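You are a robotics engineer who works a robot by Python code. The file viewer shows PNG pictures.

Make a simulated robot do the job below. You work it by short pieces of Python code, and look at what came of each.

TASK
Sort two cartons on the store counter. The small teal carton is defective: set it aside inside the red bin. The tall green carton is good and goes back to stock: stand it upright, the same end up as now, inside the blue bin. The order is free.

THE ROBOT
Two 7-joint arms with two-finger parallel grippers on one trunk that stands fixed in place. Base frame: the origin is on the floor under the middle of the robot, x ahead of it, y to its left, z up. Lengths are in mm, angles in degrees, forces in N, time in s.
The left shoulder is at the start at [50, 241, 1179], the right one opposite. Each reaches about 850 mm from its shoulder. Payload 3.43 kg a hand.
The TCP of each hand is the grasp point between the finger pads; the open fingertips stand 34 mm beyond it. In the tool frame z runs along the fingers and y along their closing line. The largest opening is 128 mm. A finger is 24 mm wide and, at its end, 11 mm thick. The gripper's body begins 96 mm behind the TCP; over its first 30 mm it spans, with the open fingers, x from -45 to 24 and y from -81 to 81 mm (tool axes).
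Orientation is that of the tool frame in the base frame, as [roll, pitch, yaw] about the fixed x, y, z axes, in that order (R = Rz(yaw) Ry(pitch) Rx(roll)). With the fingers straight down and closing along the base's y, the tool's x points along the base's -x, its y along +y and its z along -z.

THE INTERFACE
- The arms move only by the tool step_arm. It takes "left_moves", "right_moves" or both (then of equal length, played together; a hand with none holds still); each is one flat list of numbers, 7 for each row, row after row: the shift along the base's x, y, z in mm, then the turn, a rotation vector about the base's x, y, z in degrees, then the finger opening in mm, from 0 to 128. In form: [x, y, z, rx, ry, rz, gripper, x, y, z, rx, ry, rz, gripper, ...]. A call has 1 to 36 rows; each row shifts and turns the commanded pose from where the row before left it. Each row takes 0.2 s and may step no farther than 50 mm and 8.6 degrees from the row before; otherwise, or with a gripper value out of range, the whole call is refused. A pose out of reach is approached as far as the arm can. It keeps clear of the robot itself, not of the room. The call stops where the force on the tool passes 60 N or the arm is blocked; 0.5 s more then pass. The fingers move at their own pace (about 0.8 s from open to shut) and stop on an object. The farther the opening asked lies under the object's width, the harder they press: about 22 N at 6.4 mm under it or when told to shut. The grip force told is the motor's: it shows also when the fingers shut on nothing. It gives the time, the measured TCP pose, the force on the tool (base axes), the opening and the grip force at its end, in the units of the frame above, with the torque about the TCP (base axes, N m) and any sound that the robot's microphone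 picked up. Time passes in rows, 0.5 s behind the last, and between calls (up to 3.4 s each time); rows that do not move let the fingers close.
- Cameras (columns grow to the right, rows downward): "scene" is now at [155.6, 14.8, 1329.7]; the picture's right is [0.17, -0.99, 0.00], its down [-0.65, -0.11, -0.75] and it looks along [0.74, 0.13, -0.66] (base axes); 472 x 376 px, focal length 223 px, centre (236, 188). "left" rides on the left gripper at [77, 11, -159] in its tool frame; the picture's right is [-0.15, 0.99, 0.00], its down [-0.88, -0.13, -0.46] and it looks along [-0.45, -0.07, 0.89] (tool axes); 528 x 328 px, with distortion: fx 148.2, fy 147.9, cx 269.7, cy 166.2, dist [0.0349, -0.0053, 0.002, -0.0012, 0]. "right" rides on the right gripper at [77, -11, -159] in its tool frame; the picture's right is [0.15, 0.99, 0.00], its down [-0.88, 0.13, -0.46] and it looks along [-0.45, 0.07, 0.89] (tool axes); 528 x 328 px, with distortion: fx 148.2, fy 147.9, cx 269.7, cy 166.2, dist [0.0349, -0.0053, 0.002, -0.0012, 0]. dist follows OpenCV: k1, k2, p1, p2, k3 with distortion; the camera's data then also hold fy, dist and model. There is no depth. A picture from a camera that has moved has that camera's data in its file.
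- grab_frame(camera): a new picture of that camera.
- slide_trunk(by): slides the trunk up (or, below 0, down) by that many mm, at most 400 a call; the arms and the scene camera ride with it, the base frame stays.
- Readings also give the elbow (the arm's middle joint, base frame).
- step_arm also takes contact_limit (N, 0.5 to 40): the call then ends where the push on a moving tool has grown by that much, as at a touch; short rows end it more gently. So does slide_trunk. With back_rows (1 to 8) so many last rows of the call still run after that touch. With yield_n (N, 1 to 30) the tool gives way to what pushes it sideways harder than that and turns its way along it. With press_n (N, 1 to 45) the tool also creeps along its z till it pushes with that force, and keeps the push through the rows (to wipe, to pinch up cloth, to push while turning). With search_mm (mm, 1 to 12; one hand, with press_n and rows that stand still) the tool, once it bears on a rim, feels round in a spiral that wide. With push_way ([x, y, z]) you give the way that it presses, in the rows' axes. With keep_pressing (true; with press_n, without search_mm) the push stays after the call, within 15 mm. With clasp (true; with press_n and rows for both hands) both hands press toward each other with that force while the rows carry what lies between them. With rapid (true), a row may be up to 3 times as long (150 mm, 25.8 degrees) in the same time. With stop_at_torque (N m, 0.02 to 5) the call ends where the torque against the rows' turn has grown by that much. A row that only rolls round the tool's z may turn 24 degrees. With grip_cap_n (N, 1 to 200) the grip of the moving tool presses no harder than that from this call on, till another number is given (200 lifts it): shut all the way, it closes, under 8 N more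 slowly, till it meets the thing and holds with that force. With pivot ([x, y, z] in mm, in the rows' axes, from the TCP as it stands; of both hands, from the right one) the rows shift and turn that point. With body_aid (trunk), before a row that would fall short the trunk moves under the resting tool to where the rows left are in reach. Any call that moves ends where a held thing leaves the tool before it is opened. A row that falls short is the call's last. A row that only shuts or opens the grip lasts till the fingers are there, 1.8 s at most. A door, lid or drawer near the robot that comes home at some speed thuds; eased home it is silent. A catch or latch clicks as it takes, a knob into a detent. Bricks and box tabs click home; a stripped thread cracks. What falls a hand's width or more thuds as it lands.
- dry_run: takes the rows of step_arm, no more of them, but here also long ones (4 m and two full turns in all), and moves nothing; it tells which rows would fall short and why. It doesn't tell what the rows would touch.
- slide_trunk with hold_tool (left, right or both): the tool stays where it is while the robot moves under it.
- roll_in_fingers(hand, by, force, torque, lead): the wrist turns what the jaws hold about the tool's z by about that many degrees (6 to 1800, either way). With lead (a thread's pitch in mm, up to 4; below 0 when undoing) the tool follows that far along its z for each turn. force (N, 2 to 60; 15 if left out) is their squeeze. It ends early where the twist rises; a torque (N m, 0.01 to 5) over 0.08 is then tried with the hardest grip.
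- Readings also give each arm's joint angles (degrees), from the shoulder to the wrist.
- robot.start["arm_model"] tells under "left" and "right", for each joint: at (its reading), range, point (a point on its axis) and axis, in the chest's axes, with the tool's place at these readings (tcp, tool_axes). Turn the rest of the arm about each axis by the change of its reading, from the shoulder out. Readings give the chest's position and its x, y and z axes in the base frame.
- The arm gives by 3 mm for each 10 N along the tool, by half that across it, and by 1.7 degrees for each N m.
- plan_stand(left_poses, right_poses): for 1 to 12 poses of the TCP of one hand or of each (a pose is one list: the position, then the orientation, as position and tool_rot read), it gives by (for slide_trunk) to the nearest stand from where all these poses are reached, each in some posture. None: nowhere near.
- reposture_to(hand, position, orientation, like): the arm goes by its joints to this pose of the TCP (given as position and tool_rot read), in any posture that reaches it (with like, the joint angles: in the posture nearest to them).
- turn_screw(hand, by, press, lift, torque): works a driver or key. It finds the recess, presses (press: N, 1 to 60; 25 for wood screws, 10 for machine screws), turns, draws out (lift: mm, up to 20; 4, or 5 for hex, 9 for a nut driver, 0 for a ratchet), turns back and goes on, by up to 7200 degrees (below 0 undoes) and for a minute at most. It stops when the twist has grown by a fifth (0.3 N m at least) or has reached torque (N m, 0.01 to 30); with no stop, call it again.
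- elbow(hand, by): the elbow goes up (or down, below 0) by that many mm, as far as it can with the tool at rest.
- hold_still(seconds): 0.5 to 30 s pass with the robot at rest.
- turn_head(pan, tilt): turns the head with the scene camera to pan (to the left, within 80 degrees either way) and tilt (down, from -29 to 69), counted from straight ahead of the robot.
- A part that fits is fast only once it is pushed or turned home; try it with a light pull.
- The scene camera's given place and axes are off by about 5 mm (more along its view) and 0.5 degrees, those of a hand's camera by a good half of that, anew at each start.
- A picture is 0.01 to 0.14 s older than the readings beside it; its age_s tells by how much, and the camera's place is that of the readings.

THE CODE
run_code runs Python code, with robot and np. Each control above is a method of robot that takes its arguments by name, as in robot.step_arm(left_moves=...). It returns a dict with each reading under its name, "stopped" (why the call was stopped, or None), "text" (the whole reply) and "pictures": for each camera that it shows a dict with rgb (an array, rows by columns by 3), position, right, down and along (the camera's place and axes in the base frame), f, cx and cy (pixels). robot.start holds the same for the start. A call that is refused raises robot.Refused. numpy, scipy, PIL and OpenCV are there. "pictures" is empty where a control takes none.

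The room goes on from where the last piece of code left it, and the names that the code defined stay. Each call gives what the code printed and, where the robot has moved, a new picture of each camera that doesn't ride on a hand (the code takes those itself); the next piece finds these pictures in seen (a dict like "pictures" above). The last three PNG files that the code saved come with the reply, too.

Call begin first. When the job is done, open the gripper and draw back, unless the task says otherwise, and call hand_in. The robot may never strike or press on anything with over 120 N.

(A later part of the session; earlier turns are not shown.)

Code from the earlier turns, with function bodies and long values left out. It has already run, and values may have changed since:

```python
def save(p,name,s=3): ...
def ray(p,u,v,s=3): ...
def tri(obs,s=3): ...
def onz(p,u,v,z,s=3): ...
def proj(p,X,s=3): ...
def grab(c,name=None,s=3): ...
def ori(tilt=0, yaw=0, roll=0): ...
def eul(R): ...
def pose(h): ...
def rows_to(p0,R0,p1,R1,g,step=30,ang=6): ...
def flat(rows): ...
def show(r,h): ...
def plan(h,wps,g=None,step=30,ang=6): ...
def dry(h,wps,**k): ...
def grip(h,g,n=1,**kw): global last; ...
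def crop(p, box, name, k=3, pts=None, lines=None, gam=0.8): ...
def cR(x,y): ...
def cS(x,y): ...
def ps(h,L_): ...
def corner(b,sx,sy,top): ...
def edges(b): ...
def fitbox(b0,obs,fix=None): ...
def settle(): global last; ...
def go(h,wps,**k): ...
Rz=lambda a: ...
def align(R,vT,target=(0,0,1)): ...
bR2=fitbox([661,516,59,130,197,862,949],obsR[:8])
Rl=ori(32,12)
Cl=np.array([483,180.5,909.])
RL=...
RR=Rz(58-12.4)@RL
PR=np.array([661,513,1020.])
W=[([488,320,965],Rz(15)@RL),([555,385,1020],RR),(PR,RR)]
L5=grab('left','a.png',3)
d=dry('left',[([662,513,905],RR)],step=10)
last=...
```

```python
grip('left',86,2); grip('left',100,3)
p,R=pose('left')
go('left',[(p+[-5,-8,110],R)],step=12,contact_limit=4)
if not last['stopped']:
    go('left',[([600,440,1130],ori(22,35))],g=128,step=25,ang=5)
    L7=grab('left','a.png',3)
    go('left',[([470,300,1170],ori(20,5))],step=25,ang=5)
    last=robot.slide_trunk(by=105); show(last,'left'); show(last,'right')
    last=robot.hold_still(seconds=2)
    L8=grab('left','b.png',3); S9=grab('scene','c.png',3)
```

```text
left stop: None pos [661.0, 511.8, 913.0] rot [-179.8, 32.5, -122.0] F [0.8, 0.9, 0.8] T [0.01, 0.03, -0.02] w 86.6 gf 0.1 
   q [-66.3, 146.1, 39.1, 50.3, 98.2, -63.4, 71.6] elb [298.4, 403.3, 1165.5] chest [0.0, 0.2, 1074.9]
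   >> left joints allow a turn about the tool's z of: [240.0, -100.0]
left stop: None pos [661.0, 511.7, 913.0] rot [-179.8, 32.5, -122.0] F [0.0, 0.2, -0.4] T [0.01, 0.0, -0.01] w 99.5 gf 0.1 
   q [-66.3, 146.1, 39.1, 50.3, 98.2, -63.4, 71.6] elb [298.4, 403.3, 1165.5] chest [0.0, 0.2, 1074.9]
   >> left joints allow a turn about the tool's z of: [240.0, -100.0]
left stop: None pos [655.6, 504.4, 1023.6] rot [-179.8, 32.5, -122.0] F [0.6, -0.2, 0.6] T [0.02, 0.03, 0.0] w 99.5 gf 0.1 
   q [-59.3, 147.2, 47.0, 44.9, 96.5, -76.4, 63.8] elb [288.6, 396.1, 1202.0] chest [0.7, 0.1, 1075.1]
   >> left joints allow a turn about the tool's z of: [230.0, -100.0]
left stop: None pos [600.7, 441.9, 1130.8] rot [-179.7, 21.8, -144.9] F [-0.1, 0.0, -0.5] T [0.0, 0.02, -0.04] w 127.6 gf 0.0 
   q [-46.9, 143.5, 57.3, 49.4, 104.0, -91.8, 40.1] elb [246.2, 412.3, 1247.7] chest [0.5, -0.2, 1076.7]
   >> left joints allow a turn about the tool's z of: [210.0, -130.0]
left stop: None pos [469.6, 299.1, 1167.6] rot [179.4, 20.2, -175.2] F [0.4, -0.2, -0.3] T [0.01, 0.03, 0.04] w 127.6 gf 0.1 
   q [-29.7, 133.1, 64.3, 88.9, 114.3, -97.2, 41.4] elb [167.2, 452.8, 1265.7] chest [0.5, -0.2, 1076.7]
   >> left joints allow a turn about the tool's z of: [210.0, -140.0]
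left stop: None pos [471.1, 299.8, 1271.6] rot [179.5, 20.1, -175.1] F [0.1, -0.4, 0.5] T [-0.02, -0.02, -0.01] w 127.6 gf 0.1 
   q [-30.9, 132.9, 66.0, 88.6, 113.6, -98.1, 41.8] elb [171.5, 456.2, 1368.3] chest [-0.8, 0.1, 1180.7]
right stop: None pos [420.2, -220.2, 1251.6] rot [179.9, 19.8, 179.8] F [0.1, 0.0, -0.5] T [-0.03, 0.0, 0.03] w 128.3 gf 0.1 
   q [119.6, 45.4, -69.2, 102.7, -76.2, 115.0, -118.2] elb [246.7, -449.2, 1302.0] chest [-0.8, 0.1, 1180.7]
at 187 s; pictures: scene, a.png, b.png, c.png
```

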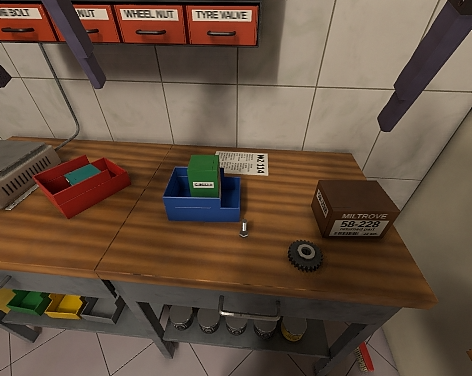

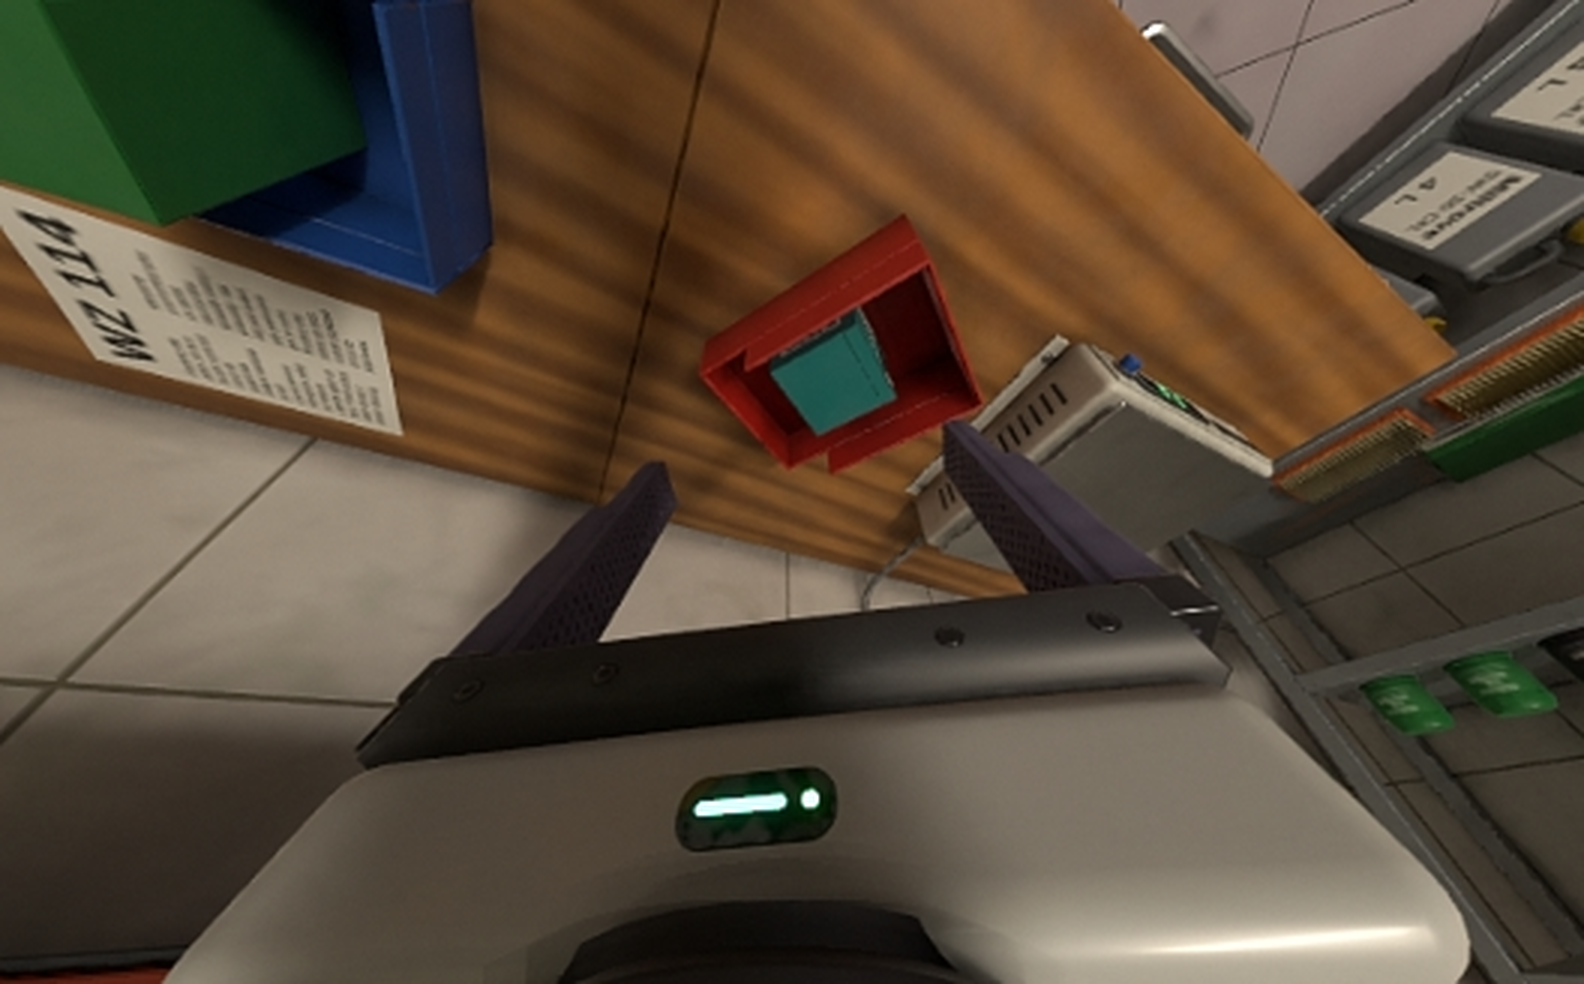

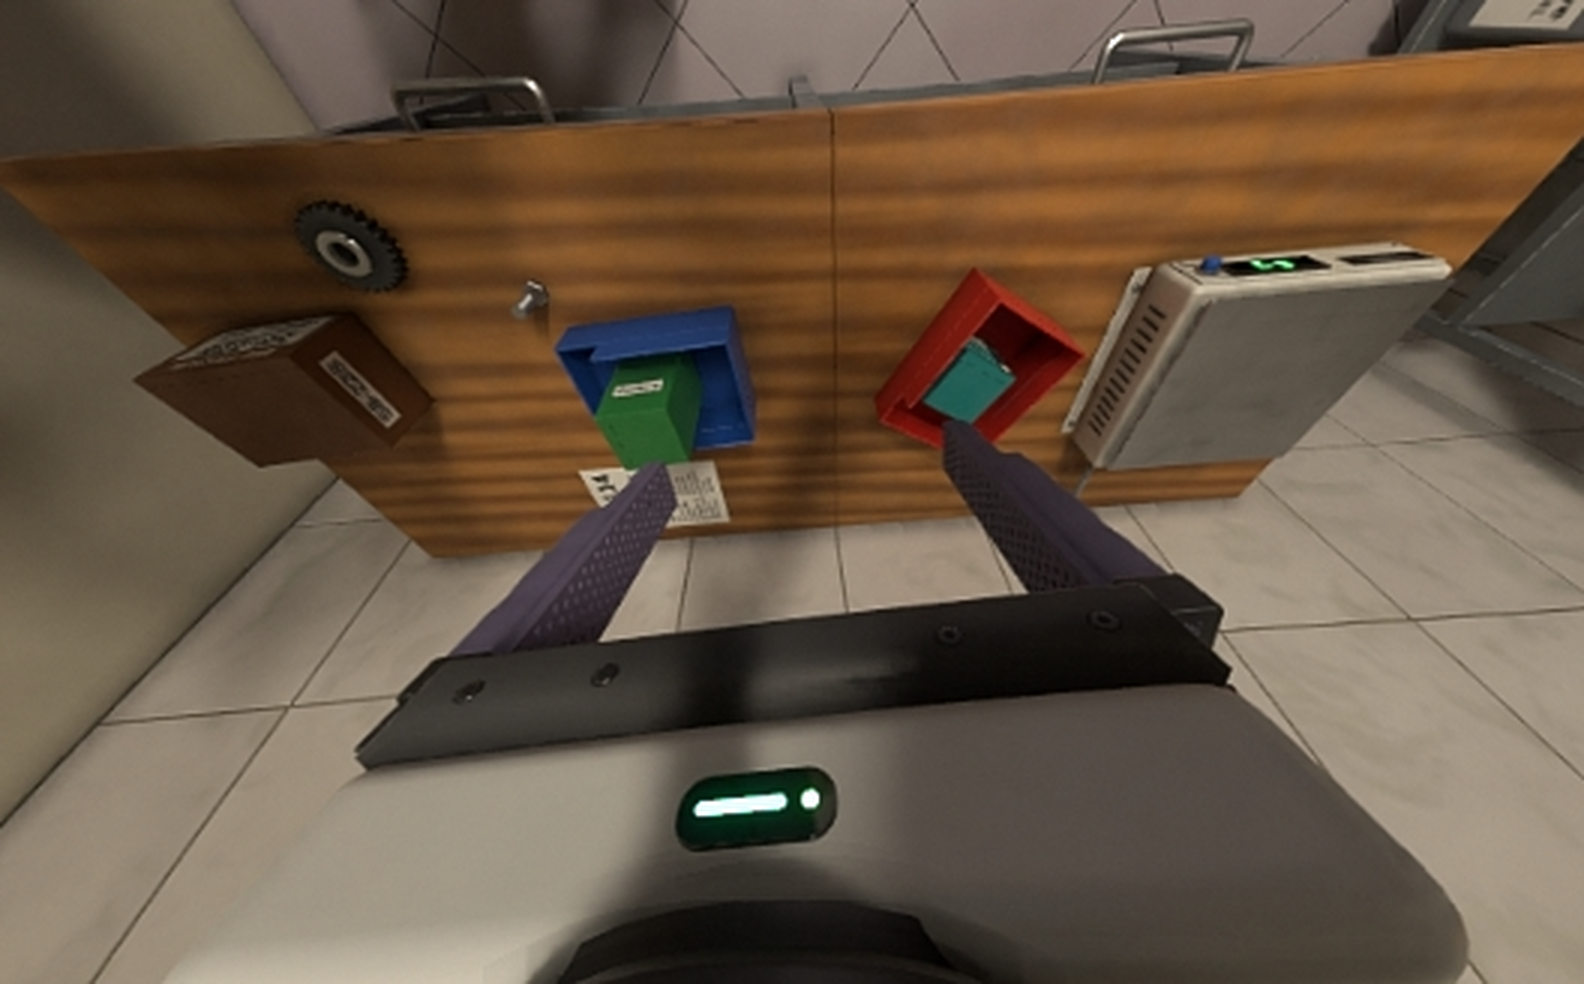

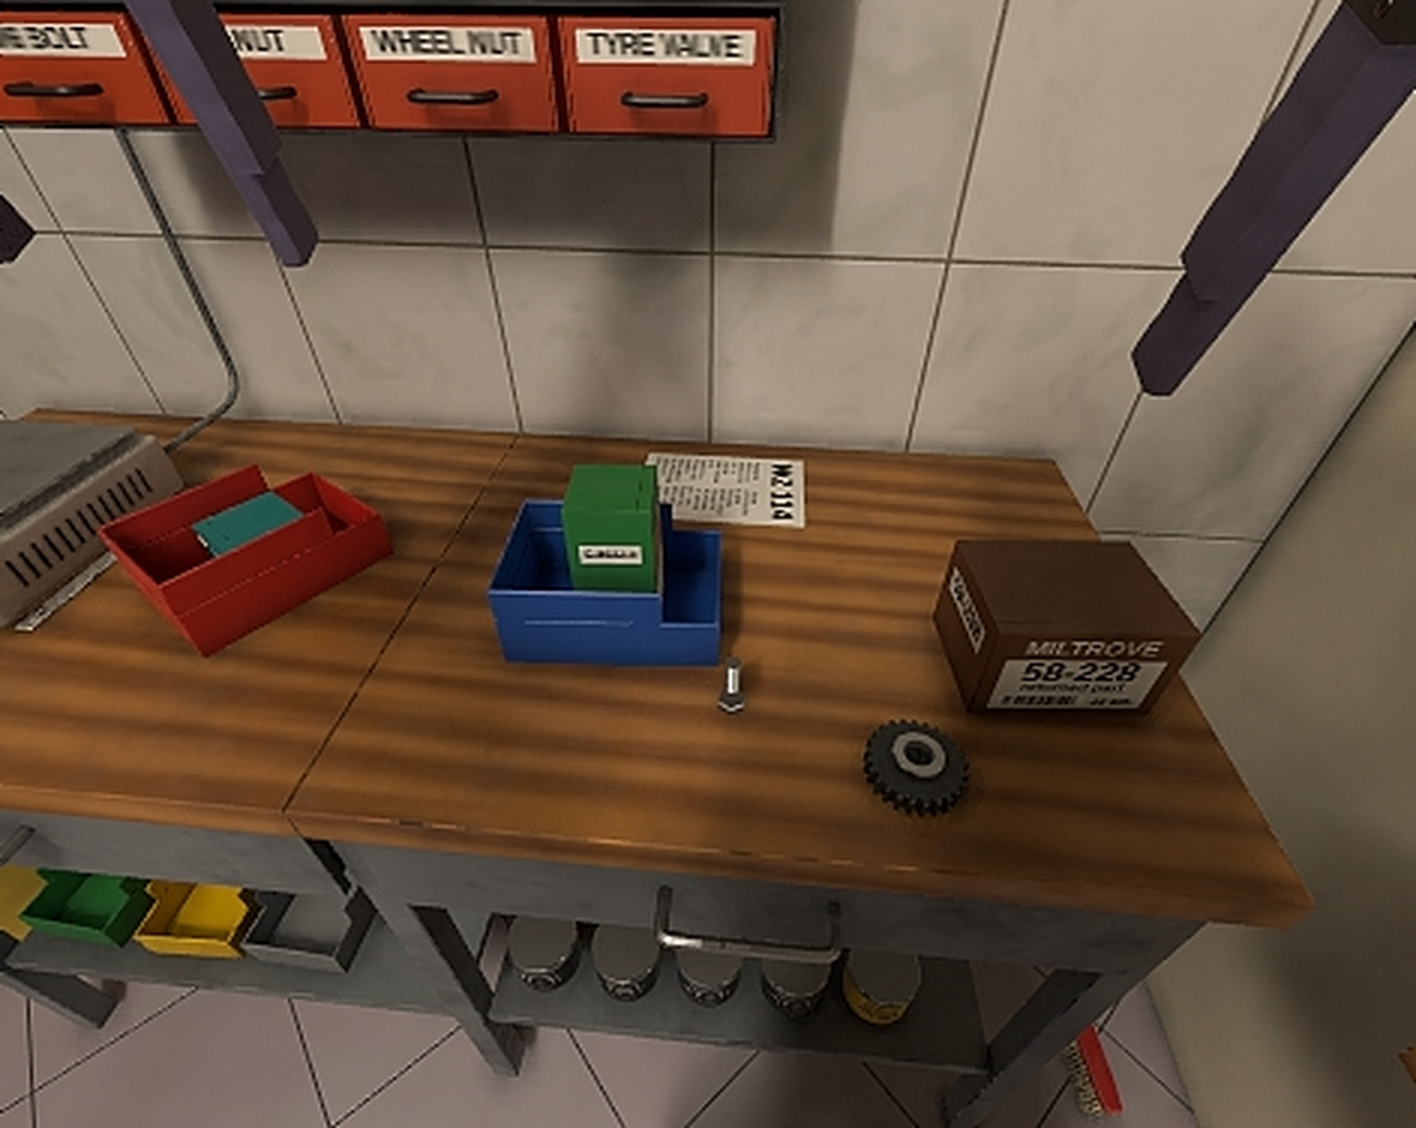

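Request:
hand_in()

```text
Handed in.
```

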